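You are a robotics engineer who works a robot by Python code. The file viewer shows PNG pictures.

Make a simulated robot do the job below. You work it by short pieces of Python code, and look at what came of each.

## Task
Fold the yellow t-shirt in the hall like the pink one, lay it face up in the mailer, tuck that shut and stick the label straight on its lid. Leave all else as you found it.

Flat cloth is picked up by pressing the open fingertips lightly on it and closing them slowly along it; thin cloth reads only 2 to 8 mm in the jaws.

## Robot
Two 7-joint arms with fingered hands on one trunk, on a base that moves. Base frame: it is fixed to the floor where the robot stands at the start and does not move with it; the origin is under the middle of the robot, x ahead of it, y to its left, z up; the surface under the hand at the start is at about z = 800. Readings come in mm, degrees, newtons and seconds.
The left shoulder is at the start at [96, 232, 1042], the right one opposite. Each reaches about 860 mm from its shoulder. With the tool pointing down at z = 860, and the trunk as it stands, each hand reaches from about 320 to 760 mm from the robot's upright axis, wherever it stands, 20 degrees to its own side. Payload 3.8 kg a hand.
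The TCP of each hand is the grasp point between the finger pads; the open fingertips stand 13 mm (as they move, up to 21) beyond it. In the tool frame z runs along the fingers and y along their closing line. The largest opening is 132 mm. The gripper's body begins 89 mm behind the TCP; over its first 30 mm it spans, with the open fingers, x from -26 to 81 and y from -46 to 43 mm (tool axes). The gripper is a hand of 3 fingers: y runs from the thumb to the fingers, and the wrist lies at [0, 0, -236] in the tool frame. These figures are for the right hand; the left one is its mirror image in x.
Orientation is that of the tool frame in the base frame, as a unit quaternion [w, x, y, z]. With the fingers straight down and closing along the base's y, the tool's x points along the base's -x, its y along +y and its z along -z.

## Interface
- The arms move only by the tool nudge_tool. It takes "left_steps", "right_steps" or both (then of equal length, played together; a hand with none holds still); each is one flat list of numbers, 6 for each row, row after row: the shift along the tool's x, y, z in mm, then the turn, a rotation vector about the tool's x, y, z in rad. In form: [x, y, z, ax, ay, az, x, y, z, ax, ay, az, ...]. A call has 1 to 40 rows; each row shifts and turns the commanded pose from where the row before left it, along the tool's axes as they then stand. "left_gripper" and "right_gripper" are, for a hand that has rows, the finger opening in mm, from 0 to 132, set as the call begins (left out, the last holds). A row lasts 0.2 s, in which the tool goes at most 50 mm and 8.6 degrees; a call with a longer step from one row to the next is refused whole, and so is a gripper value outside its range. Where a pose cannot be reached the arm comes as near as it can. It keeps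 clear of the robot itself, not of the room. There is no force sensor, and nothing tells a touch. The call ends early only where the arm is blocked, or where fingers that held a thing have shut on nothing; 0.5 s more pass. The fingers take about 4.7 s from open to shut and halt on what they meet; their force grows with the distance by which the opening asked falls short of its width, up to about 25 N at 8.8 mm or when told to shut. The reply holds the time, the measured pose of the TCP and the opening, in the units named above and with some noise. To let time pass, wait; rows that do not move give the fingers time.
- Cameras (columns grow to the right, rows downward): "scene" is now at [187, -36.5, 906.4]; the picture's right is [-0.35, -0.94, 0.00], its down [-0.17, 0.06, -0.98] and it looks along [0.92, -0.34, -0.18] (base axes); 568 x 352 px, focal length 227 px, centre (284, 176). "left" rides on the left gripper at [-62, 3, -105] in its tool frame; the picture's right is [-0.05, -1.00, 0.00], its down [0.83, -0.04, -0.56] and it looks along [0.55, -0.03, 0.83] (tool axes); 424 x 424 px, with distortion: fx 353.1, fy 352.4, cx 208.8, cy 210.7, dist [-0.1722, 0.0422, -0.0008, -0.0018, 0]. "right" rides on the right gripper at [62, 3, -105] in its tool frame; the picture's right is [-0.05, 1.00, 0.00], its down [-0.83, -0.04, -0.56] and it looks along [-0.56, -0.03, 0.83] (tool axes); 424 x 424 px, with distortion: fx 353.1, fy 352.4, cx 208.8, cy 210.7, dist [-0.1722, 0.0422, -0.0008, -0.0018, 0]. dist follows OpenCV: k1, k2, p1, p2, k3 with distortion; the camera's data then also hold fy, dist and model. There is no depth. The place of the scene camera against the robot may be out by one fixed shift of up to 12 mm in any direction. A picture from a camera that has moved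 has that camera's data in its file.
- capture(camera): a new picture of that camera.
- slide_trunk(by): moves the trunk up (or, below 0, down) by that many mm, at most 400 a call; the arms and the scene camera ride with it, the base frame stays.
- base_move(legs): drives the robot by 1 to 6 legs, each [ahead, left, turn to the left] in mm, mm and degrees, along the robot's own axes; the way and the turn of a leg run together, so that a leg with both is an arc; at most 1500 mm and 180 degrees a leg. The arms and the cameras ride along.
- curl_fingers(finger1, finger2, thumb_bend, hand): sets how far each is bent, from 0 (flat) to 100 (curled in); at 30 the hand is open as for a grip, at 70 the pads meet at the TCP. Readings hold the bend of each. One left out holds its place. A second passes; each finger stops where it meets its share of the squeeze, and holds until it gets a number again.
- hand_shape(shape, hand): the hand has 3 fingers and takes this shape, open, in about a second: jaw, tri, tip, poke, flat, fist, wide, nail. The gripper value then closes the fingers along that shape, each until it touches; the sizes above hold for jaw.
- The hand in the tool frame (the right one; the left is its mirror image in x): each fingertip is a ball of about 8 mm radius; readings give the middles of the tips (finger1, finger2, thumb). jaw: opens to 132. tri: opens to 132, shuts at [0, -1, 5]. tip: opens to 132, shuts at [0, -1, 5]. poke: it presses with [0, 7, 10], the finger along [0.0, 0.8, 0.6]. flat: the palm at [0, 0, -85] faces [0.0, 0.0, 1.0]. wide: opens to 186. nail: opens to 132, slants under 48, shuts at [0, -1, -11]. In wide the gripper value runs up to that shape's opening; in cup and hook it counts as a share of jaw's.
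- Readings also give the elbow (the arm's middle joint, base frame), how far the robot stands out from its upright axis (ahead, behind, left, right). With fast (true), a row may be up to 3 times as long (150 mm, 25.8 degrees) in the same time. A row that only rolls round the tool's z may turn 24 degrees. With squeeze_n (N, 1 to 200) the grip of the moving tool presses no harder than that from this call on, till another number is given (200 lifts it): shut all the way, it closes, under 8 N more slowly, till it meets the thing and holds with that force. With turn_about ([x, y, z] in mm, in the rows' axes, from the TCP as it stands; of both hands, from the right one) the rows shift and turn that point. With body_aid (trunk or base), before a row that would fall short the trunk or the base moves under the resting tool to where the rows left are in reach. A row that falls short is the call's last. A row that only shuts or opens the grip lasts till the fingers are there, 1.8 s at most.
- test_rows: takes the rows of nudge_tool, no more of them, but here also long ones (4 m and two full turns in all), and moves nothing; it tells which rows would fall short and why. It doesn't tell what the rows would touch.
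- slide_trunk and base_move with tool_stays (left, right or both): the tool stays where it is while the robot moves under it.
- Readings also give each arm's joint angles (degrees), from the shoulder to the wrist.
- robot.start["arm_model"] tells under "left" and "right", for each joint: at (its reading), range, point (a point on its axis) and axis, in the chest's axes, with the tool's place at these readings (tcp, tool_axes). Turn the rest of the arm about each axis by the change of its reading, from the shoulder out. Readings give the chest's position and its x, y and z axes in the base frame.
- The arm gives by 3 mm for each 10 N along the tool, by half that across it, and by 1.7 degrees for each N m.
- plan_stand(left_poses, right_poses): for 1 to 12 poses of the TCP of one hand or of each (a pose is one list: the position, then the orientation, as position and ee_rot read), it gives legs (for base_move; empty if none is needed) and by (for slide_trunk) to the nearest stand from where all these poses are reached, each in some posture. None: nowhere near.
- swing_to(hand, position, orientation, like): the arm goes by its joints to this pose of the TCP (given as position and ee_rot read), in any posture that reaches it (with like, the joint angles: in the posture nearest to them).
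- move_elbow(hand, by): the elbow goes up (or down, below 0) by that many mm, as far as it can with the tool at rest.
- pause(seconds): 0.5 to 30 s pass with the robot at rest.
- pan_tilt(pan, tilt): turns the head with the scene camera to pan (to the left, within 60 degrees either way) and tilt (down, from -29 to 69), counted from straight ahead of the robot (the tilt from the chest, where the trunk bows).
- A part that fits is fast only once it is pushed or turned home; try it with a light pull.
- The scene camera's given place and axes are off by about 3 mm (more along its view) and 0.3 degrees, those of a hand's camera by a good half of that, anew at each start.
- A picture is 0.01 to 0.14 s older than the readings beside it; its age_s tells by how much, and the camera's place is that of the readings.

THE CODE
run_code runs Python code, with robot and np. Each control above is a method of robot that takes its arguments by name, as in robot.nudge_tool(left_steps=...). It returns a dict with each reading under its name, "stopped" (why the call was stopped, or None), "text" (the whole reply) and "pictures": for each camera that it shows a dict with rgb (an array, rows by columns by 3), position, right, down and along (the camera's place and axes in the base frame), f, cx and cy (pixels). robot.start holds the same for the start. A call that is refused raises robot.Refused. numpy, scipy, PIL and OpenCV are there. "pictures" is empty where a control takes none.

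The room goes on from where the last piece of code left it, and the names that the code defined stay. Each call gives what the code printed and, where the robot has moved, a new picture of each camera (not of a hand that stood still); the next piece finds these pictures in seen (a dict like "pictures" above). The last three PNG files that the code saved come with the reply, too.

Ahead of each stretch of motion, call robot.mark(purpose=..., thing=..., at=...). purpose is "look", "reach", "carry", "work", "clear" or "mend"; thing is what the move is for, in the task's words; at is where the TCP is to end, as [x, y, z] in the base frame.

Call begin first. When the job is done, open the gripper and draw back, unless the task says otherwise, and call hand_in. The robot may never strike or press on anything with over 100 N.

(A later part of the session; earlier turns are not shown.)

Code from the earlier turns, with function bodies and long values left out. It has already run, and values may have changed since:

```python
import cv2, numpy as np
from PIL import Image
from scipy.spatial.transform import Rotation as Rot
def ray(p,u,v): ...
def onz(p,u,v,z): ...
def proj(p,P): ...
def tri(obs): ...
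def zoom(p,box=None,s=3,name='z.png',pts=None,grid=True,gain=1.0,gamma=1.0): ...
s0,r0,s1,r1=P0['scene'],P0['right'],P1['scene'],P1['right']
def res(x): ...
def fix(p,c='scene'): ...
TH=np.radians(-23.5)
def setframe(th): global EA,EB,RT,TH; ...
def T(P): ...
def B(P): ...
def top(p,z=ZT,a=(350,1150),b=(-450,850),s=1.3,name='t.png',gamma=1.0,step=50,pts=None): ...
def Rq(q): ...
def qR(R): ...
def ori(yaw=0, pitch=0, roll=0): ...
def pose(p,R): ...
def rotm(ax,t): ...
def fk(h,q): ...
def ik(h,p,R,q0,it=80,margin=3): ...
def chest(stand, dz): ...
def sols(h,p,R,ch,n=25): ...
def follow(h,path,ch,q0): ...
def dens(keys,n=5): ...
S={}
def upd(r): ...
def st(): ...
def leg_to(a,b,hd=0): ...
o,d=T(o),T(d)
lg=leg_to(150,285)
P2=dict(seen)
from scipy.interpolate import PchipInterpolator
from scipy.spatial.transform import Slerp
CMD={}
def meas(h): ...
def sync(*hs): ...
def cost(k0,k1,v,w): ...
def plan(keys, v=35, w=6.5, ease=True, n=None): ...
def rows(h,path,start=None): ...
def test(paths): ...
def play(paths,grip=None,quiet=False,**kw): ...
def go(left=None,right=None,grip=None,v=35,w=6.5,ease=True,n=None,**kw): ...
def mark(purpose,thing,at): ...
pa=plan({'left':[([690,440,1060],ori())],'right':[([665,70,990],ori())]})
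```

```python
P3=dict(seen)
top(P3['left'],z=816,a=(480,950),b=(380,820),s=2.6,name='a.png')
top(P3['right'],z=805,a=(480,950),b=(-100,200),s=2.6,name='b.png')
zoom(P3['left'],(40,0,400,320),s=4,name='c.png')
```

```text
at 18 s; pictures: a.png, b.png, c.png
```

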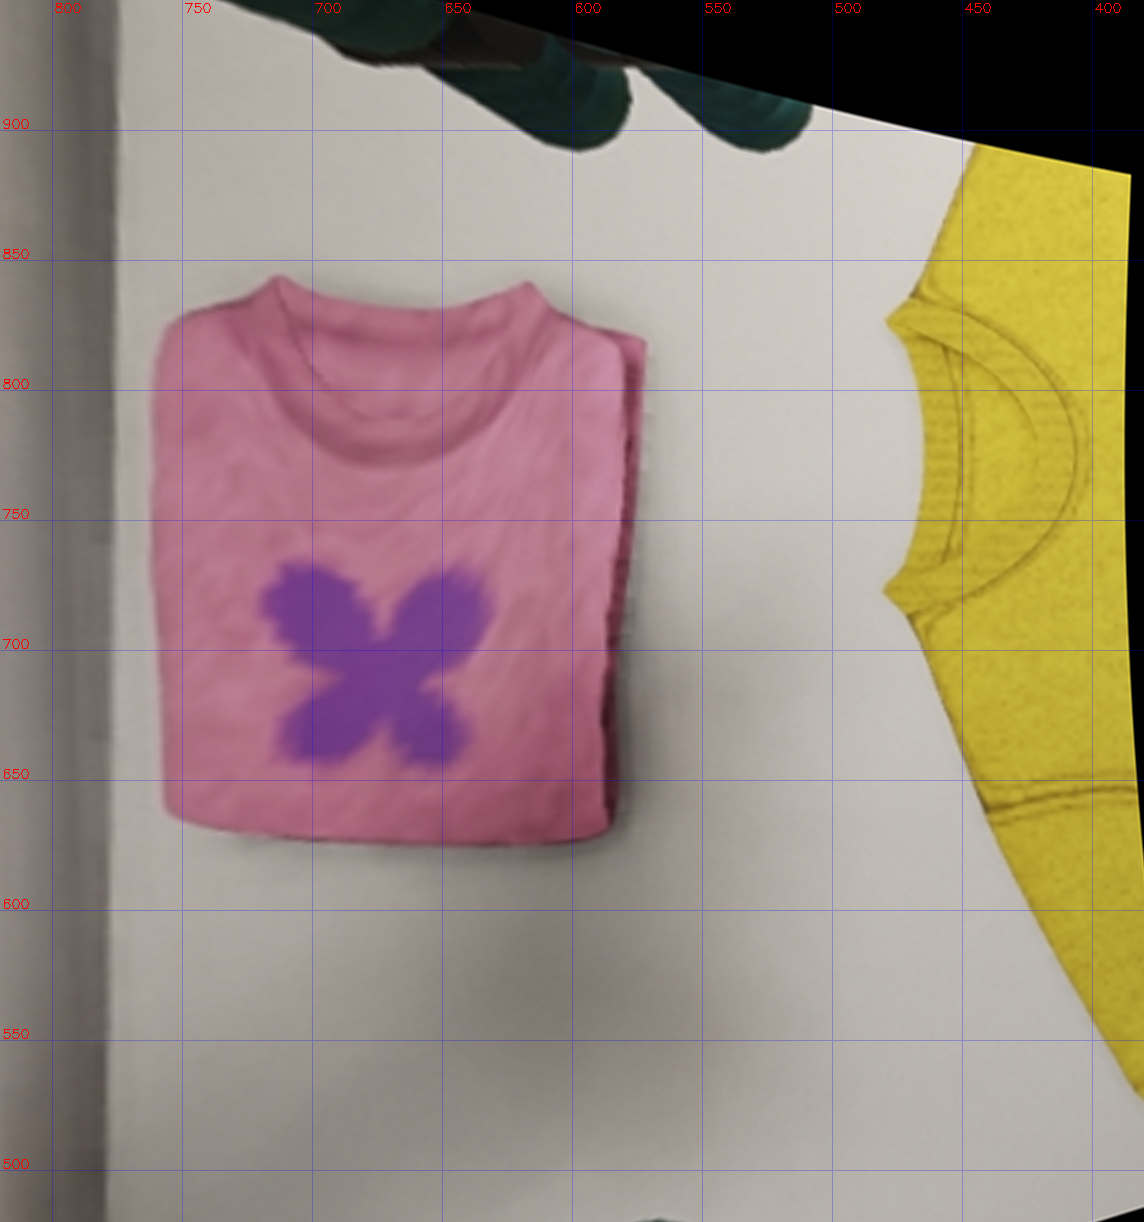

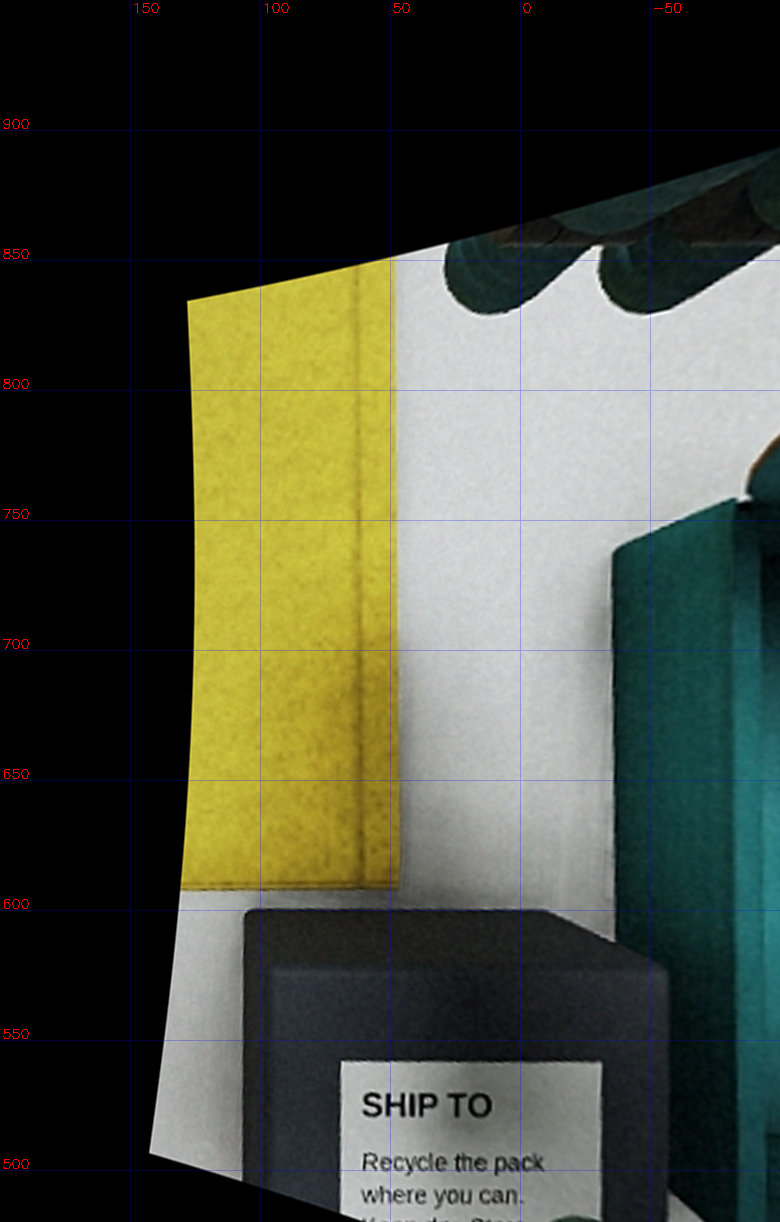

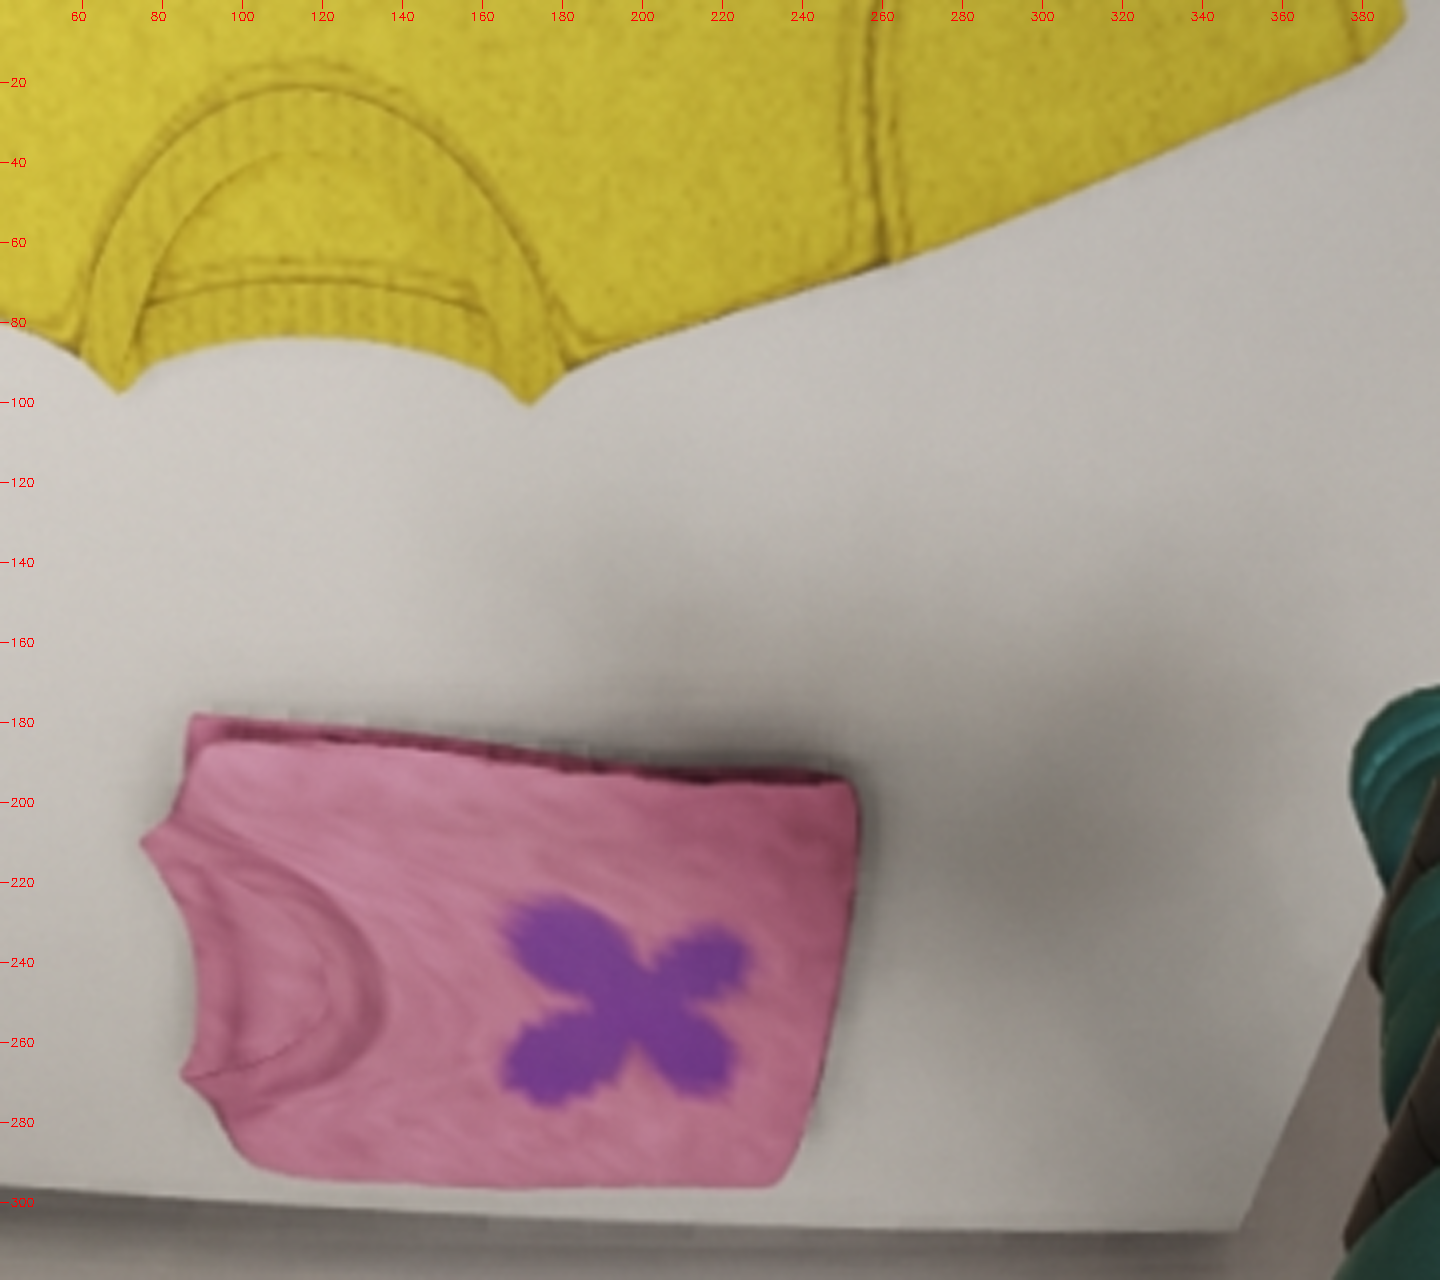

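```python
mark('reach','yellow t-shirt',[686,433,838])
pa=plan({'left':[([687,433,900],ori()),([687,433,838],ori())],'right':[([683,72,890],ori()),([685,72,838],ori())]},n=14)
r=play(pa,grip={'left':52,'right':52})
```

```text
left [687.4 433.4 836.8] z [-0.01, 0.0, -1.0] y [1.0, 0.01, -0.01] w 51.4 elb [ 507.   667.5 1113.1] q [103.4, 55.9, -78.7, 91.7, -88.6, 82.3, -121.7]
right [685.   72.1 836.5] z [-0.01, -0.0, -1.0] y [1.0, -0.0, -0.01] w 51.8 elb [ 487.9 -149.  1100.9] q [96.2, 63.5, -71.4, 95.1, -91.0, 85.2, -126.0]
base [145.3 275.9] 0.6 trunk [-401.0, 80.0] t 21.1 stopped None
left err [ 0.4  0.4 -1.2] 0.5 tips [[-11.6, 33.7, 5.2], [12.1, 34.0, 4.4], [0.8, -35.5, 4.1]]
right err [ 0.   0.1 -1.5] 0.4 tips [[12.1, 33.8, 5.2], [-12.1, 33.9, 4.9], [-0.2, -34.9, 3.7]]
at 21 s; pictures: scene, right, left
```

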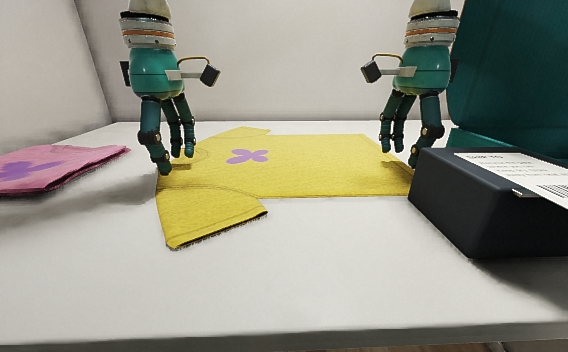

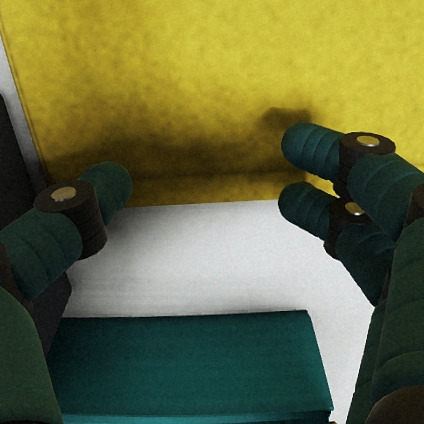

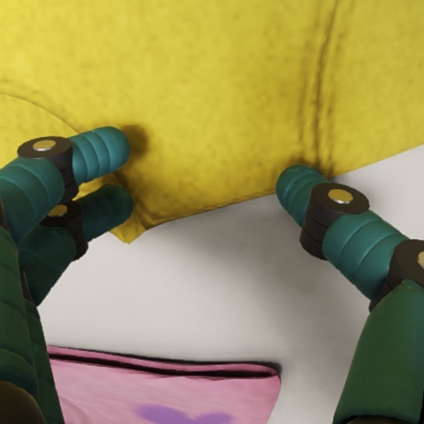

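```python
P4=dict(seen)
def triT(*o):
    X,e=tri([(fix(p),u,v) for p,u,v in o]);return T(X),e
print(triT((P3['left'],171.5,100.5),(P4['left'],129.5,244.5)))
print(triT((P3['left'],181,92),(P4['left'],147,229.5)))
print(triT((P3['left'],252,194),(P4['left'],279,368)))
print(triT((P3['right'],291,186),(P4['right'],307,310),(P2['right'],292,142)))
print(triT((P3['right'],144.5,107),(P2['right'],187,80)))
a=top(P4['left'],z=805,a=(600,780),b=(360,520),s=4,name=None,step=20);b=top(P4['right'],z=805,a=(600,780),b=(0,160),s=4,name=None,step=20)
Image.fromarray(np.hstack([a,b])).save('a.png')
zoom(P4['left'],(0,100,424,424),s=3,name='b.png')
```

```text
(array([723.2, 482.8, 807.5]), [0.7, 0.7])
(array([714. , 473.8, 806.7]), [0.4, 0.4])
(array([629.3, 589.5, 807.9]), [0.4, 0.4])
(array([740.2, -40. , 799.3]), [1.2, 0.7, 1.8])
(array([608.3,  45.7, 800.5]), [0.4, 0.4])
at 21 s; pictures: a.png, b.png
```

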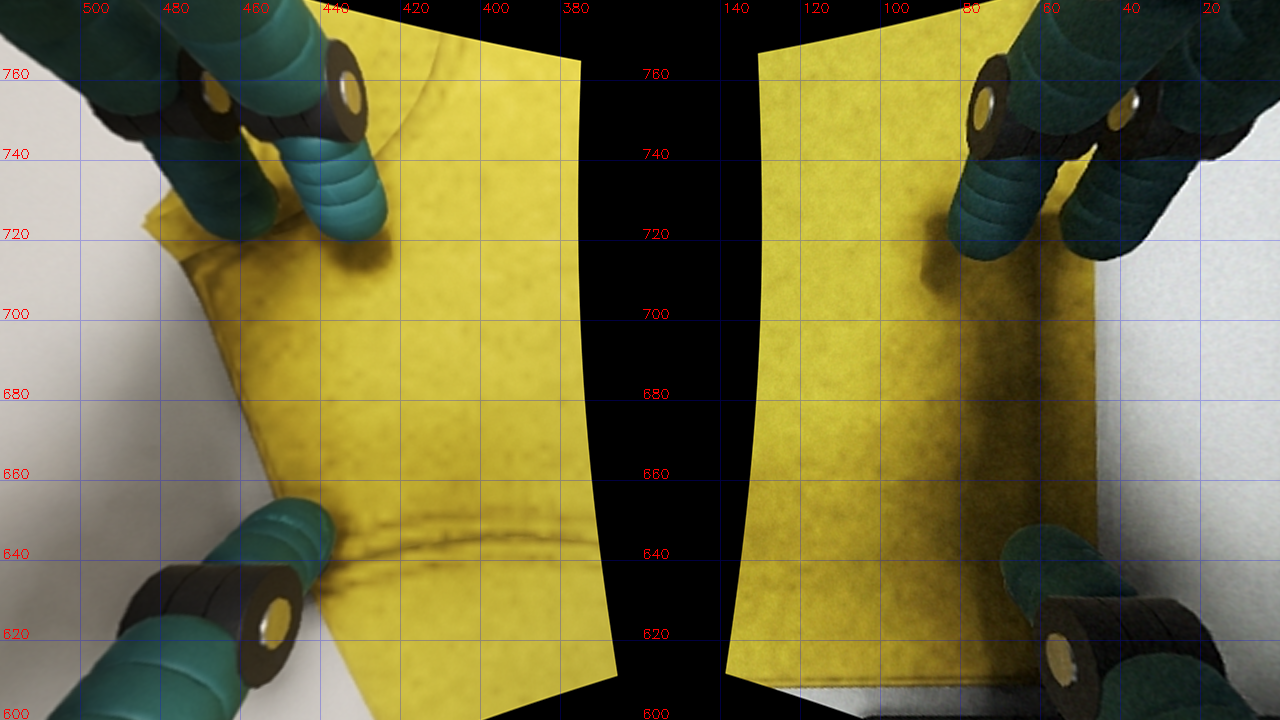

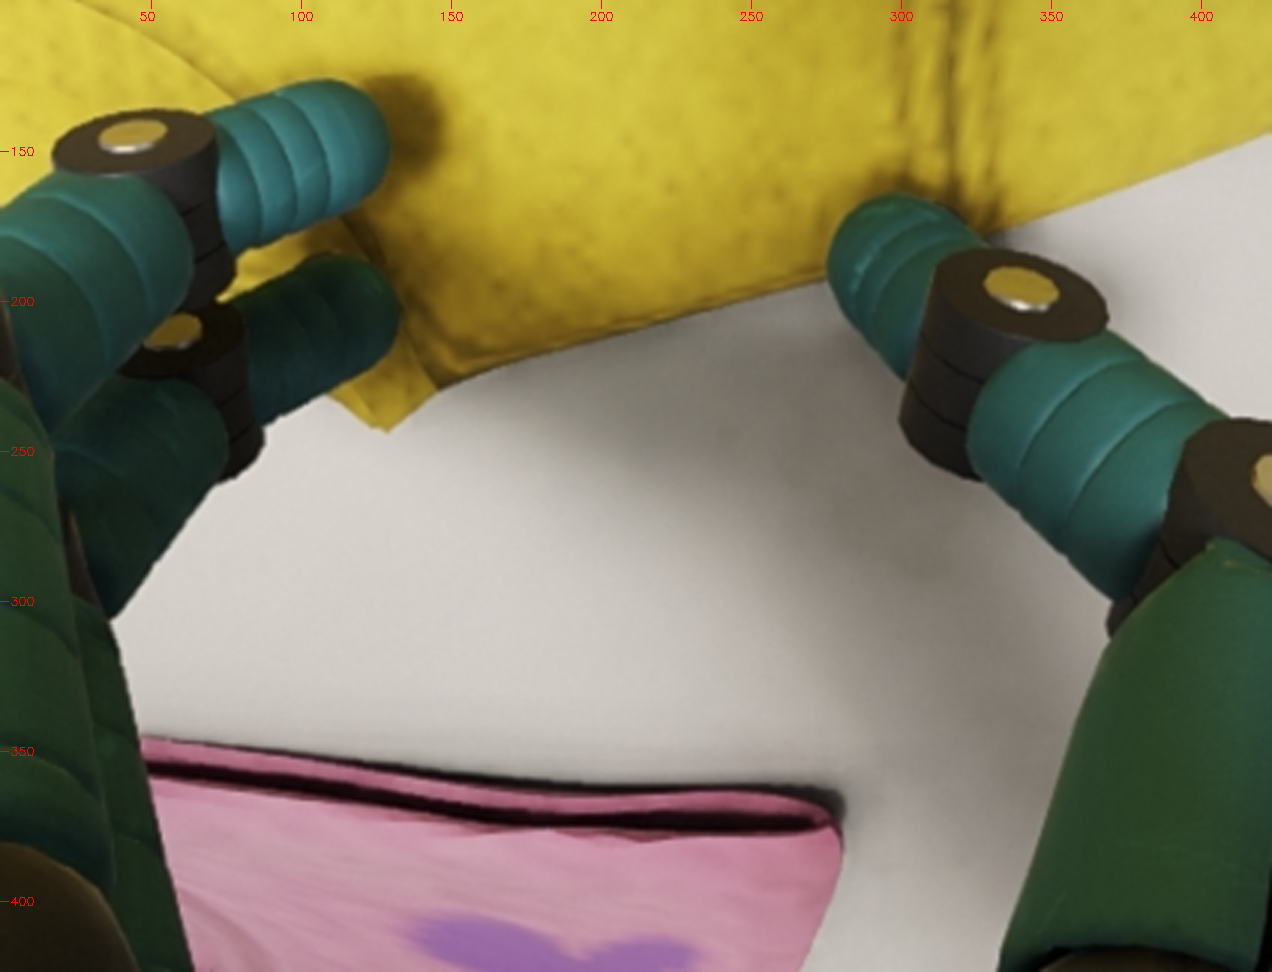

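```python
mark('reach','yellow t-shirt',[687,431,818])
r=go(left=[([687,431,820],ori())],right=[([685,72,817],ori())],n=4)
print(S['left_bend'],S['right_bend'])
```

```text
left [686.8 431.9 818.8] z [-0.01, 0.0, -1.0] y [1.0, 0.01, -0.01] w 51.4 elb [ 508.8  665.8 1103.9] q [101.8, 54.9, -79.4, 91.2, -90.0, 80.8, -121.6]
right [685.1  71.8 815.9] z [-0.0, -0.0, -1.0] y [1.0, -0.0, -0.0] w 51.8 elb [ 488.5 -147.6 1089.8] q [94.4, 62.7, -72.1, 94.5, -92.7, 83.3, -126.1]
base [145.3 275.9] 0.6 trunk [-401.0, 80.0] t 22.4 stopped None
left err [-0.2  0.9 -1.2] 0.5 tips [[-11.6, 33.7, 5.2], [12.1, 34.0, 4.4], [0.8, -35.5, 4.1]]
right err [ 0.1 -0.2 -1.1] 0.4 tips [[12.1, 33.8, 5.2], [-12.1, 33.9, 4.9], [-0.2, -34.9, 3.7]]
[54.0, 54.0, 54.0] [54.0, 54.0, 54.0]
at 22 s; pictures: scene, right, left
```

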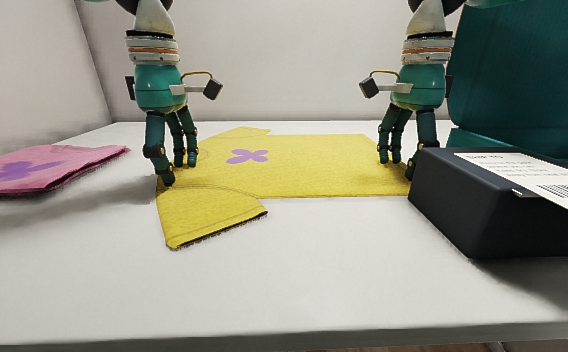

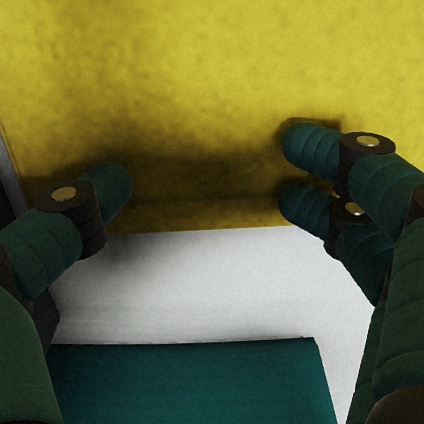

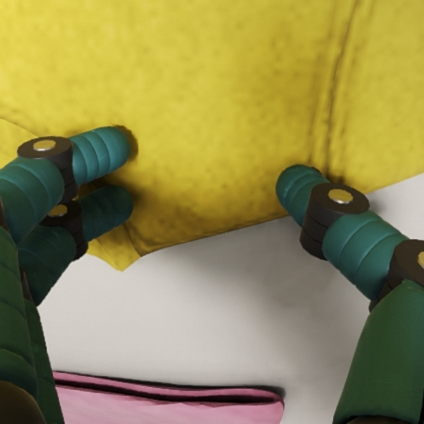

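```python
r=go(left=[([687,431,816],ori())],right=[([685,72,813],ori())],n=2)
print(S['left_bend'],S['right_bend'])
```

```text
left [687.3 432.  817.4] z [-0.0, -0.0, -1.0] y [1.0, 0.01, -0.0] w 51.8 elb [ 508.6  666.  1103. ] q [101.7, 54.9, -79.4, 91.2, -90.3, 80.5, -121.5]
right [685.   71.9 813.2] z [-0.0, -0.0, -1.0] y [1.0, -0.0, -0.0] w 51.8 elb [ 488.3 -147.5 1088.8] q [94.1, 62.5, -72.2, 94.4, -93.0, 82.9, -126.1]
base [145.3 275.9] 0.6 trunk [-401.0, 80.0] t 23.0 stopped None
left err [0.3 1.  1.4] 0.4 tips [[-11.6, 33.7, 5.2], [12.1, 34.0, 4.4], [0.8, -35.5, 4.1]]
right err [ 0.  -0.1  0.2] 0.3 tips [[12.1, 33.8, 5.2], [-12.1, 33.9, 4.9], [-0.2, -34.9, 3.7]]
[55.0, 54.0, 54.0] [54.0, 54.0, 54.0]
at 23 s; pictures: scene
```

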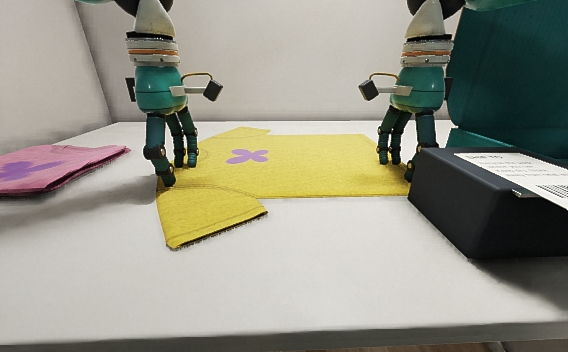

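```python
mark('work','yellow t-shirt',[687,431,817])
L=(np.array([687,431,816.3]),ori(pitch=1));R_=(np.array([685,72,812.5]),ori(pitch=1))
r=play({'left':[L]*3,'right':[R_]*3},grip={'left':0,'right':0})
print(S['left_bend'],S['right_bend'])
```

```text
left [686.1 431.9 817.5] z [0.01, 0.0, -1.0] y [1.0, 0.0, 0.01] w 32.9 elb [ 506.9  667.5 1104. ] q [101.7, 55.2, -79.5, 92.4, -91.3, 80.2, -120.7]
right [684.9  72.2 813. ] z [0.01, -0.0, -1.0] y [1.0, -0.0, 0.02] w 31.4 elb [ 486.8 -149.2 1089. ] q [93.9, 63.0, -72.2, 95.6, -93.9, 82.2, -125.3]
base [145.3 275.9] 0.6 trunk [-401.0, 80.0] t 24.0 stopped None
left err [-0.9  0.9  1.2] 0.3 tips [[-12.0, 24.8, 4.3], [12.5, 23.8, 5.0], [0.3, -24.8, 3.9]]
right err [-0.1  0.2  0.5] 0.3 tips [[12.1, 23.8, 4.8], [-11.5, 22.8, 4.1], [0.4, -25.3, 3.8]]
[60.0, 61.0, 60.0] [61.0, 61.0, 60.0]
at 24 s; pictures: scene, right, left
```

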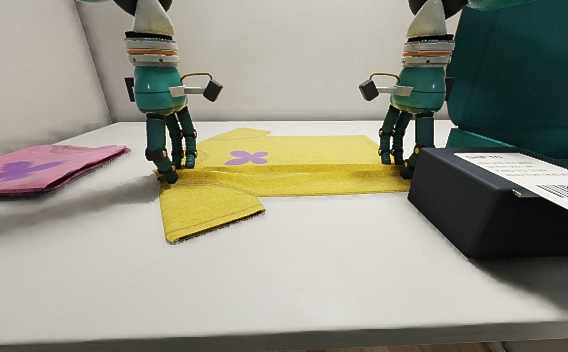

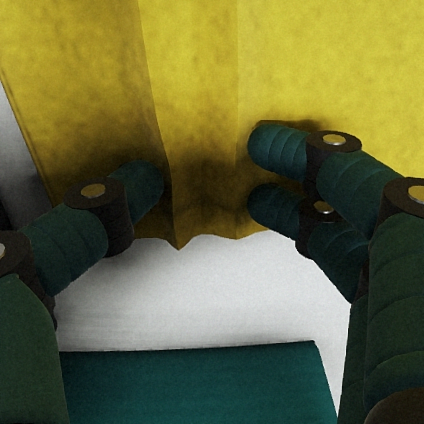

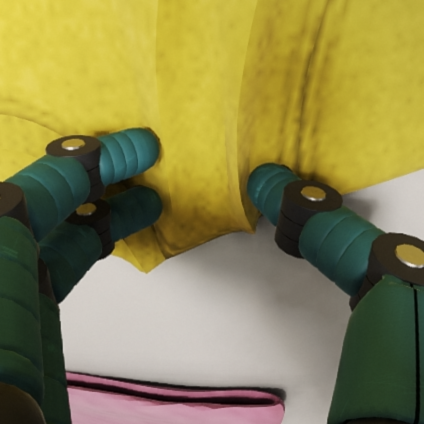

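```python
r=play({'left':[L]*6,'right':[R_]*6})
print(S['left_bend'],S['right_bend'])
```

```text
left [687.3 431.4 818.2] z [0.02, 0.0, -1.0] y [1.0, 0.0, 0.02] w 0.0 elb [ 506.9  667.5 1104. ] q [101.7, 55.3, -79.5, 92.6, -91.5, 80.0, -120.6]
right [686.   72.7 813.5] z [0.02, -0.0, -1.0] y [1.0, -0.0, 0.02] w 0.0 elb [ 486.8 -149.2 1089. ] q [94.0, 63.0, -72.2, 95.7, -94.0, 82.1, -125.2]
base [145.3 275.9] 0.6 trunk [-401.0, 80.0] t 27.7 stopped None
left err [0.3 0.4 1.9] 0.3 tips [[-12.3, 6.4, 4.2], [11.7, 6.0, 5.1], [0.4, -9.3, 3.9]]
right err [1.  0.7 1. ] 0.3 tips [[11.9, 5.1, 6.0], [-11.9, 5.4, 6.3], [-0.6, -10.9, 3.8]]
[71.0, 71.0, 69.0] [71.0, 70.0, 70.0]
at 28 s; pictures: scene, right, left
```

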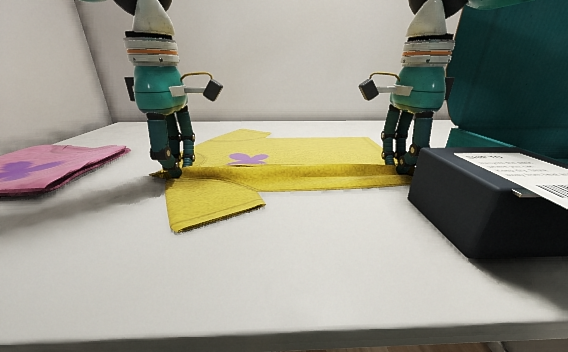

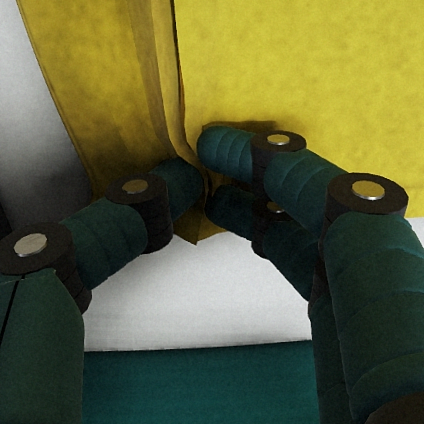

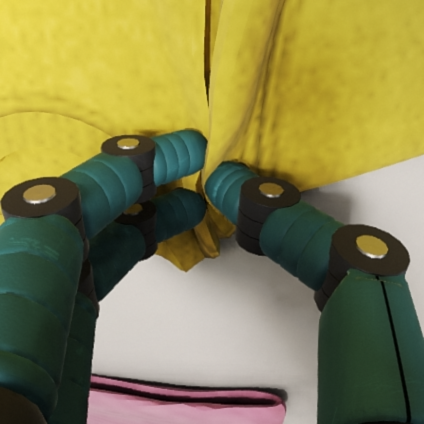

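```python
def both(keys,dl=(2,359,4)):
    return dict(left=[(np.array(p)+np.array(dl),R) for p,R in keys],right=[(np.array(p,float),R) for p,R in keys])
mark('work','yellow t-shirt',[680,120,940])
r=go(**both([([685,76,850],ori()),([680,120,940],ori())],dl=(2,360,4)),v=22)
```

```text
left [682.4 480.1 943. ] z [-0.0, 0.0, -1.0] y [1.0, -0.0, -0.0] w 0.0 elb [ 481.7  700.1 1162.1] q [109.9, 65.1, -72.9, 94.0, -81.2, 92.7, -126.7]
right [680.7 120.  939.3] z [-0.0, -0.0, -1.0] y [1.0, -0.01, -0.0] w 0.0 elb [ 505.2 -118.4 1142. ] q [106.6, 59.9, -66.8, 94.3, -84.5, 96.3, -120.3]
base [145.3 275.9] 0.6 trunk [-401.0, 80.0] t 30.2 stopped None
left err [ 0.4  0.1 -1. ] 0.2 tips [[-12.3, 6.4, 4.2], [11.7, 3.0, 4.2], [0.8, -6.9, 3.4]]
right err [ 0.7 -0.  -0.7] 0.4 tips [[11.9, 5.1, 6.0], [-11.9, 5.4, 6.3], [0.1, -9.3, 4.3]]
at 30 s; pictures: scene, right, left
```

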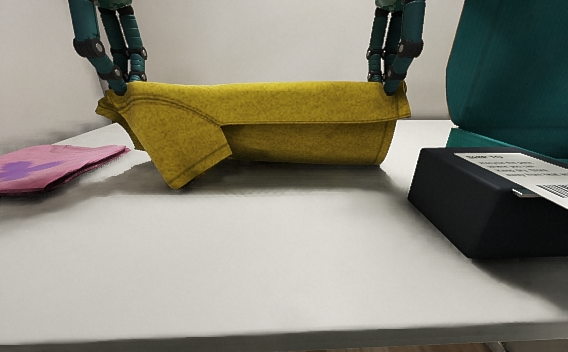

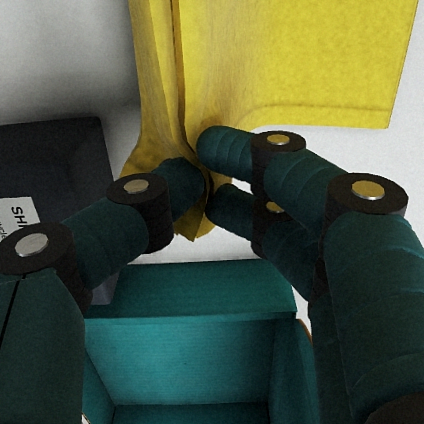

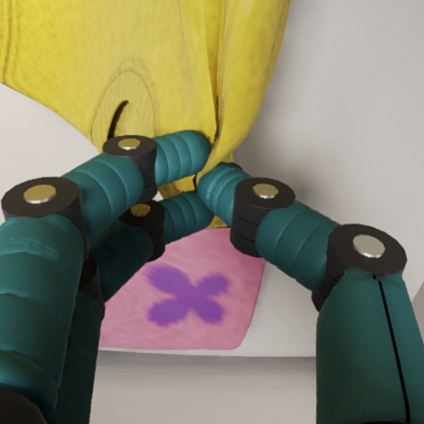

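```python
dl=(2,360,4)
up=both([([635,142,1060],ori(pitch=3)),([545,146,1140],ori(pitch=8)),([470,146,1150],ori(pitch=10))],dl)
pa=plan(up,v=28)
test(pa)
def chestnow():
    return T(S['chest position']),RT.T@np.array(S['chest axes']).T
for h in pa:
    o=follow(h,pa[h],chestnow(),S[h+'_joint angles'])
    for q,e,pts in o[2::3]: print(h,q,round(e,1),pts[3])
```

```text
every row is in reach
left fingertips at the last pose, as now bent (base frame): [[636.0, 261.0, 1150.0], [643.0, 284.0, 1150.0], [629.0, 277.0, 1149.0]]
right fingertips at the last pose, as now bent (base frame): [[501.0, -45.0, 1145.0], [492.0, -68.0, 1144.0], [483.0, -50.0, 1144.0]]
left [ 114.5   69.3  -70.2   96.4  -77.5   97.5 -126.2] 0.0 [ 466.5  712.6 1187.1]
left [ 120.6   74.3  -66.6  100.9  -72.2  103.5 -123.4] 0.0 [ 443.3  726.5 1216.2]
left [ 127.5   79.8  -62.1  108.6  -65.1  108.5 -116.8] 0.0 [ 412.8  741.8 1242.1]
left [ 132.7   86.1  -57.6  120.2  -56.1  109.5 -107.8] 0.0 [ 377.7  760.5 1254.8]
right [ 112.    60.5  -64.3   96.2  -80.7  100.8 -117. ] 0.0 [ 504.  -114.1 1168.9]
right [ 118.9   61.8  -60.8  100.   -74.9  106.2 -110.9] 0.0 [ 496.  -112.4 1203.4]
right [ 126.1   64.7  -56.4  107.5  -67.1  110.3 -101.7] 0.0 [ 478.4 -118.3 1238.3]
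right [131.6  67.8 -52.4 118.7 -57.9 110.1 -89.7] 0.0 [ 458.7 -128.1 1262.1]
at 31 s; pictures: scene
```

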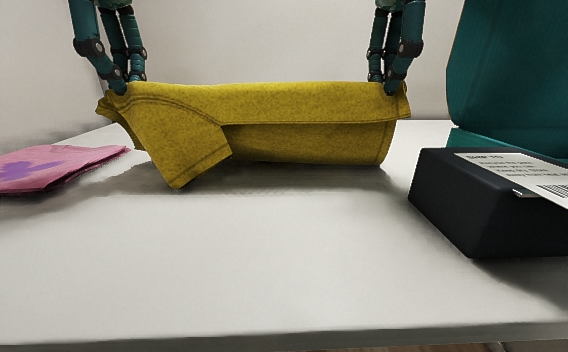

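```python
mark('work','yellow t-shirt',[470,146,1150])
r=play(pa)
```

```text
left [ 473.   505.6 1153.4] z [0.17, 0.01, -0.99] y [0.99, 0.0, 0.17] w 0.0 elb [ 364.9  765.9 1258.9] q [135.8, 88.2, -56.8, 124.7, -51.9, 109.3, -104.0]
right [ 471.2  146.3 1148.9] z [0.17, -0.01, -0.99] y [0.99, -0.0, 0.17] w 0.0 elb [ 423.5 -138.8 1297. ] q [144.0, 72.6, -64.3, 123.3, -51.9, 102.7, -89.7]
base [145.3 275.9] 0.6 trunk [-401.0, 80.0] t 33.9 stopped None
left err [ 1.  -0.4 -0.6] 0.4 tips [[-12.3, 6.4, 4.2], [11.7, 3.0, 4.2], [0.8, -6.9, 3.4]]
right err [ 1.2  0.3 -1.1] 0.5 tips [[11.9, 5.1, 6.0], [-11.9, 5.4, 6.3], [0.1, -9.3, 4.3]]
at 34 s; pictures: scene, right, left
```

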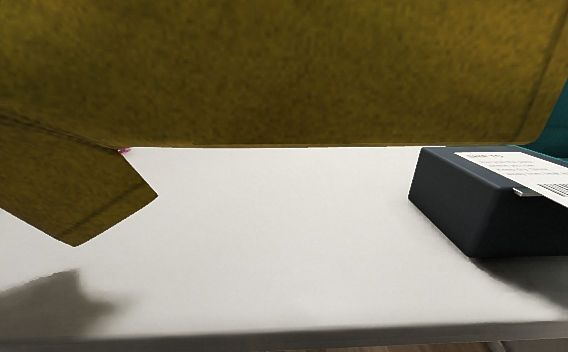

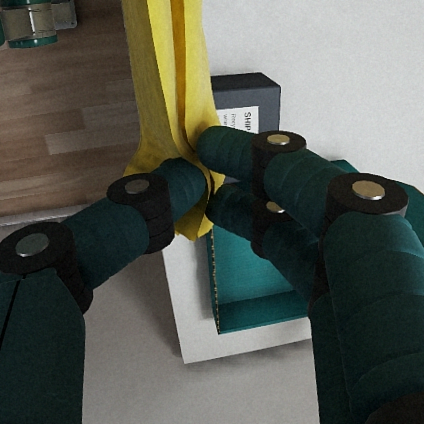

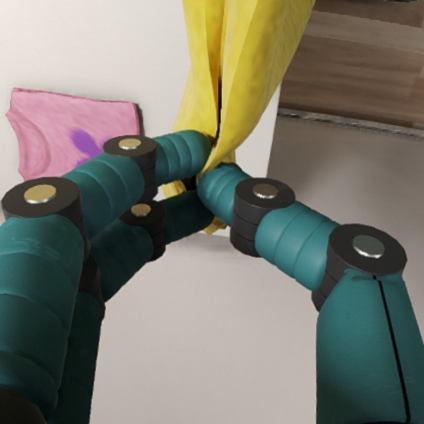

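```python
def ona(p,u,v,a):
    o,d=ray(fix(p),u,v);o,d=T(o),T(d);return o+d*(a-o[0])/d[0]
def onzT(p,u,v,z): return T(onz(fix(p),u,v,z))
sc=seen['scene'];print(T(fix(sc)['position']))
for a in(465,480,495): print(ona(sc,75,246,a),ona(sc,535,144,a),ona(sc,122,149,a))
print('shadow',onzT(sc,78,270,801))
dn=both([([495,146,1112],ori(pitch=8)),([590,146,1030],ori(pitch=5)),([700,146,922],ori(pitch=2)),([778,146,848],ori(pitch=0)),([803,146,823],ori(pitch=0))],dl)
pa=plan(dn,v=24);test(pa)
for h in pa:
    o=follow(h,pa[h],chestnow(),S[h+'_joint angles'])
    for q,e,pts in o[2::4]+o[-1:]: print(h,q,round(e,1),pts[3])
```

```text
[338.5 276.5 957.8]
[465.  414.6 848.6] [465.  118.7 917.2] [465.  362.9 917.4]
[480.  430.9 835.7] [480.  100.  912.4] [480.  373.2 912.6]
[495.  447.3 822.7] [495.   81.3 907.6] [495.  383.4 907.8]
shadow [489.5 448.7 801. ]
every row is in reach
left fingertips at the last pose, as now bent (base frame): [[941.0, 130.0, 821.0], [948.0, 154.0, 822.0], [934.0, 147.0, 823.0]]
right fingertips at the last pose, as now bent (base frame): [[804.0, -178.0, 816.0], [796.0, -200.0, 815.0], [787.0, -183.0, 817.0]]
left [ 129.6   88.5  -59.7  125.8  -57.4  104.5 -107.3] 0.0 [ 371.4  769.8 1243.6]
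left [ 120.5   83.5  -65.7  118.8  -69.    98.7 -114.8] 0.0 [ 403.9  759.9 1218.4]
left [ 113.6   76.2  -70.8  107.4  -77.8   93.5 -122.5] 0.0 [ 439.9  740.6 1189.4]
left [ 108.5   66.9  -74.8   91.6  -83.4   88.9 -131.4] 0.0 [ 476.2  710.  1155.9]
left [ 105.1   54.3  -77.5   68.1  -86.1   85.4 -143.7] 0.1 [ 512.5  657.9 1118.4]
left [ 103.9   45.7  -78.3   51.5  -86.8   83.4 -152.3] 0.0 [ 529.2  617.2 1096. ]
right [138.1  72.9 -66.9 124.5 -57.3  99.  -92.6] 0.0 [ 435.4 -144.  1276.9]
right [ 128.6   69.9  -72.6  117.7  -68.4   94.7 -101.4] 0.0 [ 462.4 -138.4 1241.2]
right [ 121.    64.6  -77.4  106.4  -76.6   90.2 -110.6] 0.0 [ 489.  -122.3 1205.7]
right [ 114.8   57.   -81.    90.6  -81.5   85.9 -120.9] 0.0 [ 514.8  -93.9 1168. ]
right [ 110.    45.7  -83.1   67.   -83.3   82.8 -134.6] 0.1 [ 538.7  -43.8 1126.2]
right [ 107.9   37.4  -83.7   50.1  -83.6   81.4 -143.9] 0.1 [ 547.5   -3.7 1100.8]
at 37 s; pictures: scene
```

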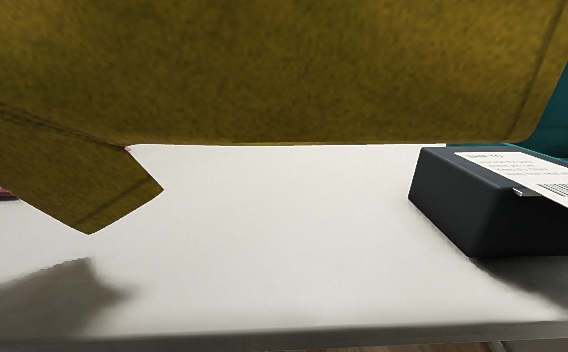

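```python
dn=both([([495,149,1112],ori(pitch=8)),([590,151,1030],ori(pitch=5)),([700,150,922],ori(pitch=2)),([778,149,848],ori(pitch=0)),([803,149,823],ori(pitch=0))],dl)
mark('work','yellow t-shirt',[803,149,823])
r=go(**dn,v=24)
```

```text
left [804.6 509.6 826.1] z [-0.0, 0.0, -1.0] y [1.0, 0.0, -0.0] w 0.0 elb [ 529.2  618.3 1094.9] q [104.0, 46.0, -78.4, 51.4, -86.7, 83.6, -152.5]
right [802.6 149.  821.4] z [-0.0, -0.0, -1.0] y [1.0, -0.0, -0.0] w 0.0 elb [ 548.7   -0.4 1100.1] q [108.3, 36.9, -84.2, 49.7, -83.2, 81.4, -143.7]
base [145.3 275.9] 0.6 trunk [-401.0, 80.0] t 41.3 stopped None
left err [-0.4  0.6 -0.9] 0.4 tips [[-12.3, 6.4, 4.2], [11.7, 3.0, 4.2], [0.5, -5.4, 1.6]]
right err [-0.4 -0.  -1.6] 0.3 tips [[11.9, 5.1, 6.0], [-11.9, 5.4, 6.3], [0.1, -9.3, 4.3]]
at 41 s; pictures: scene, right, left
```

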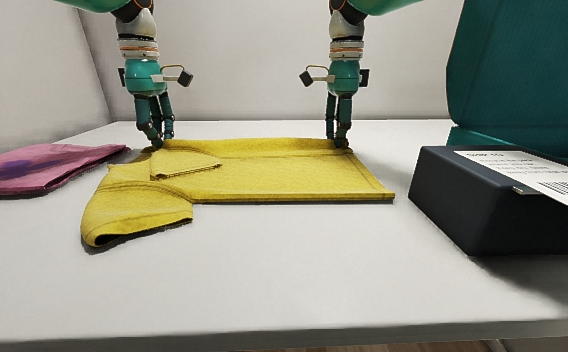

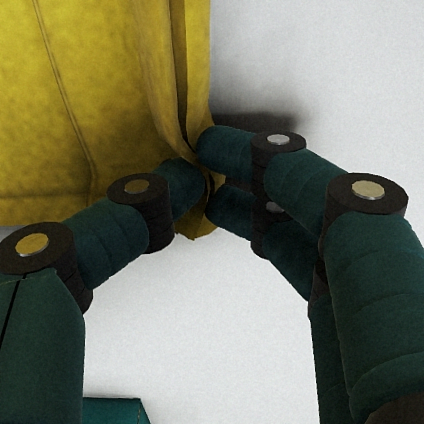

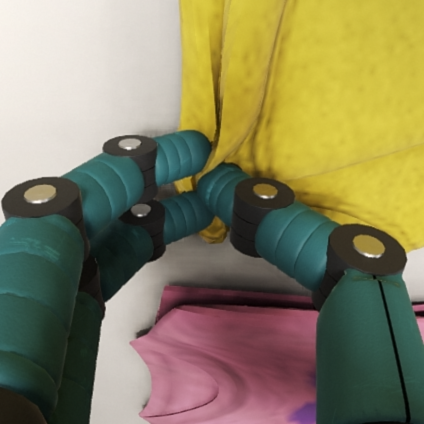

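```python
P5=dict(seen)
zoom(P5['scene'],(60,110,420,270),s=5,name='a.png')
top(P5['scene'],z=806,a=(430,900),b=(50,650),s=2,name='b.png')
```

```text
at 41 s; pictures: a.png, b.png
```

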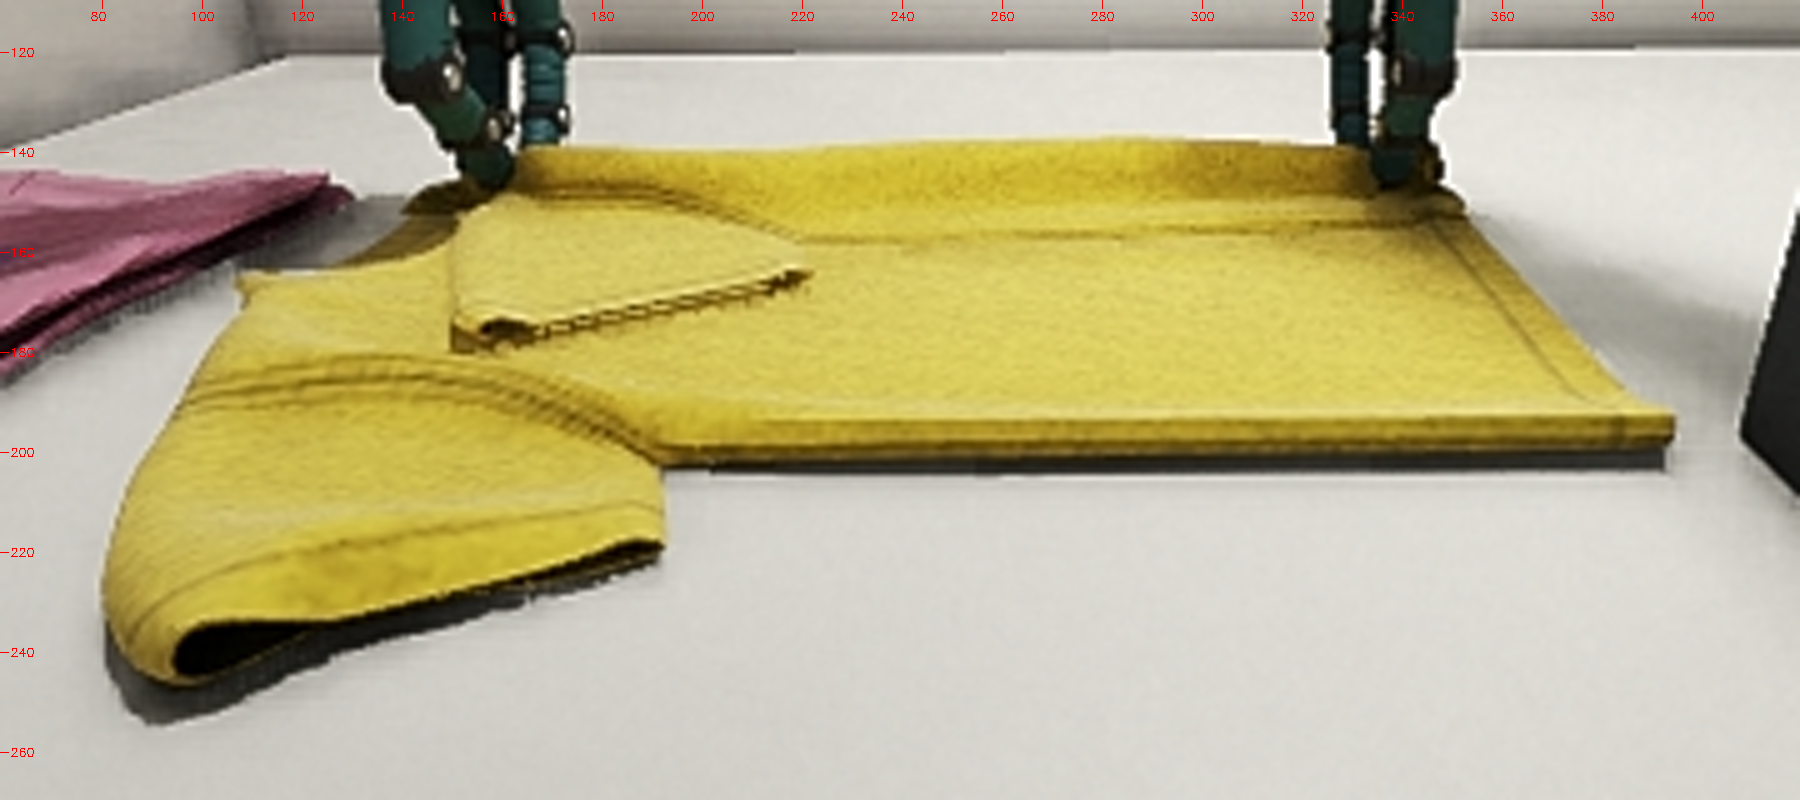

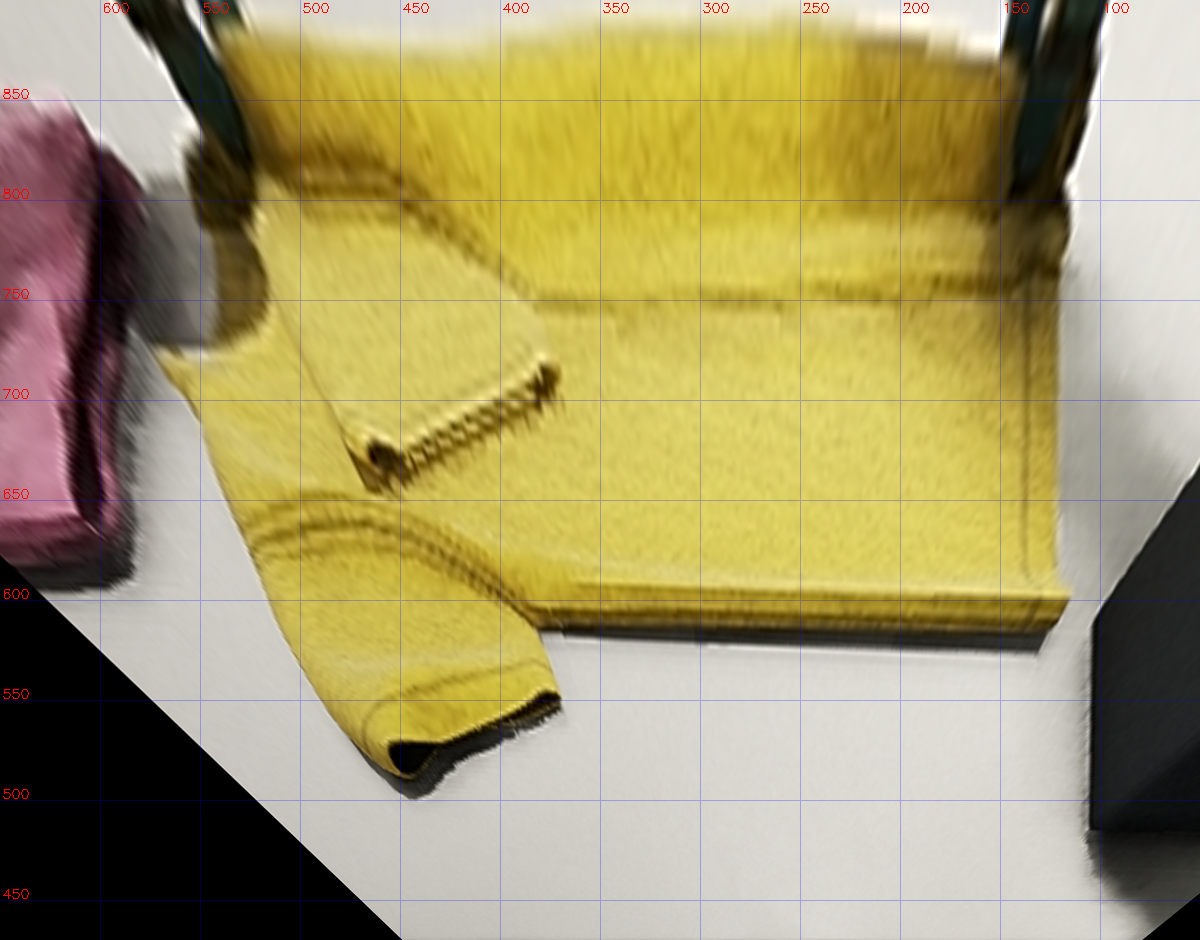

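```python
mark('clear','yellow t-shirt',[820,149,880])
r=go(**both([([812,149,824],ori()),([822,149,828],ori(pitch=2))],dl),n=6,ease=False,grip={'left':52,'right':52},quiet=True)
mark('reach','yellow t-shirt',[610,175,960])
r=go(left=[([815,505,880],ori(pitch=3)),([740,470,950],ori()),([590,420,960],ori())],right=[([813,152,876],ori(pitch=3)),([740,165,950],ori()),([620,185,960],ori())])
```

```text
left [589.6 419.9 958.6] z [-0.0, 0.01, -1.0] y [1.0, -0.0, -0.0] w 52.5 elb [ 479.7  697.3 1183. ] q [115.1, 65.7, -73.4, 114.0, -76.4, 91.1, -106.1]
right [621.4 184.8 958.6] z [-0.0, -0.0, -1.0] y [1.0, -0.01, -0.0] w 52.2 elb [ 509.4  -91.2 1194.9] q [120.1, 57.9, -79.2, 104.5, -75.5, 88.7, -106.3]
base [145.3 275.9] 0.6 trunk [-401.0, 80.0] t 46.0 stopped None
left err [-0.4 -0.1 -1.4] 0.3 tips [[-11.8, 33.9, 4.7], [11.8, 34.1, 4.2], [-0.1, -34.5, 3.7]]
right err [ 1.4 -0.2 -1.4] 0.4 tips [[12.5, 34.3, 5.5], [-11.4, 34.3, 4.9], [0.2, -35.6, 4.8]]
at 46 s; pictures: scene, right, left
```

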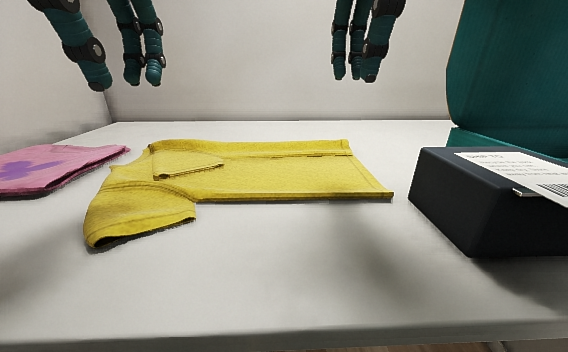

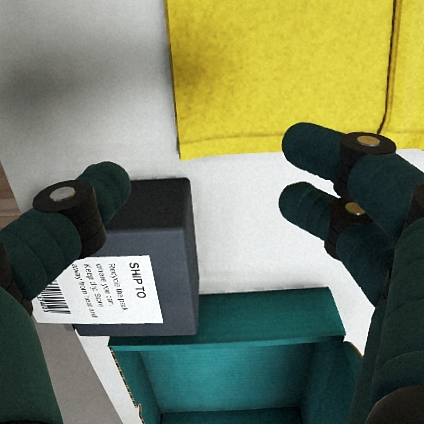

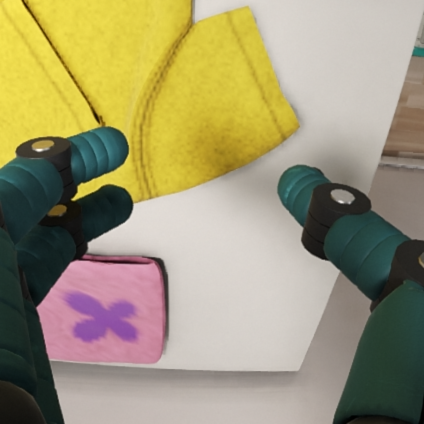

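```python
P6=dict(seen)
zoom(P6['scene'],(60,110,420,270),s=5,name='a.png')
a=top(P6['left'],z=808,a=(460,860),b=(340,620),s=2.5,name=None);b=top(P6['right'],z=805,a=(460,860),b=(60,300),s=2.5,name=None)
Image.fromarray(np.hstack([a,b])).save('b.png')
top(P6['scene'],z=808,a=(430,950),b=(50,650),s=2,name='c.png')
```

```text
at 46 s; pictures: a.png, b.png, c.png
```

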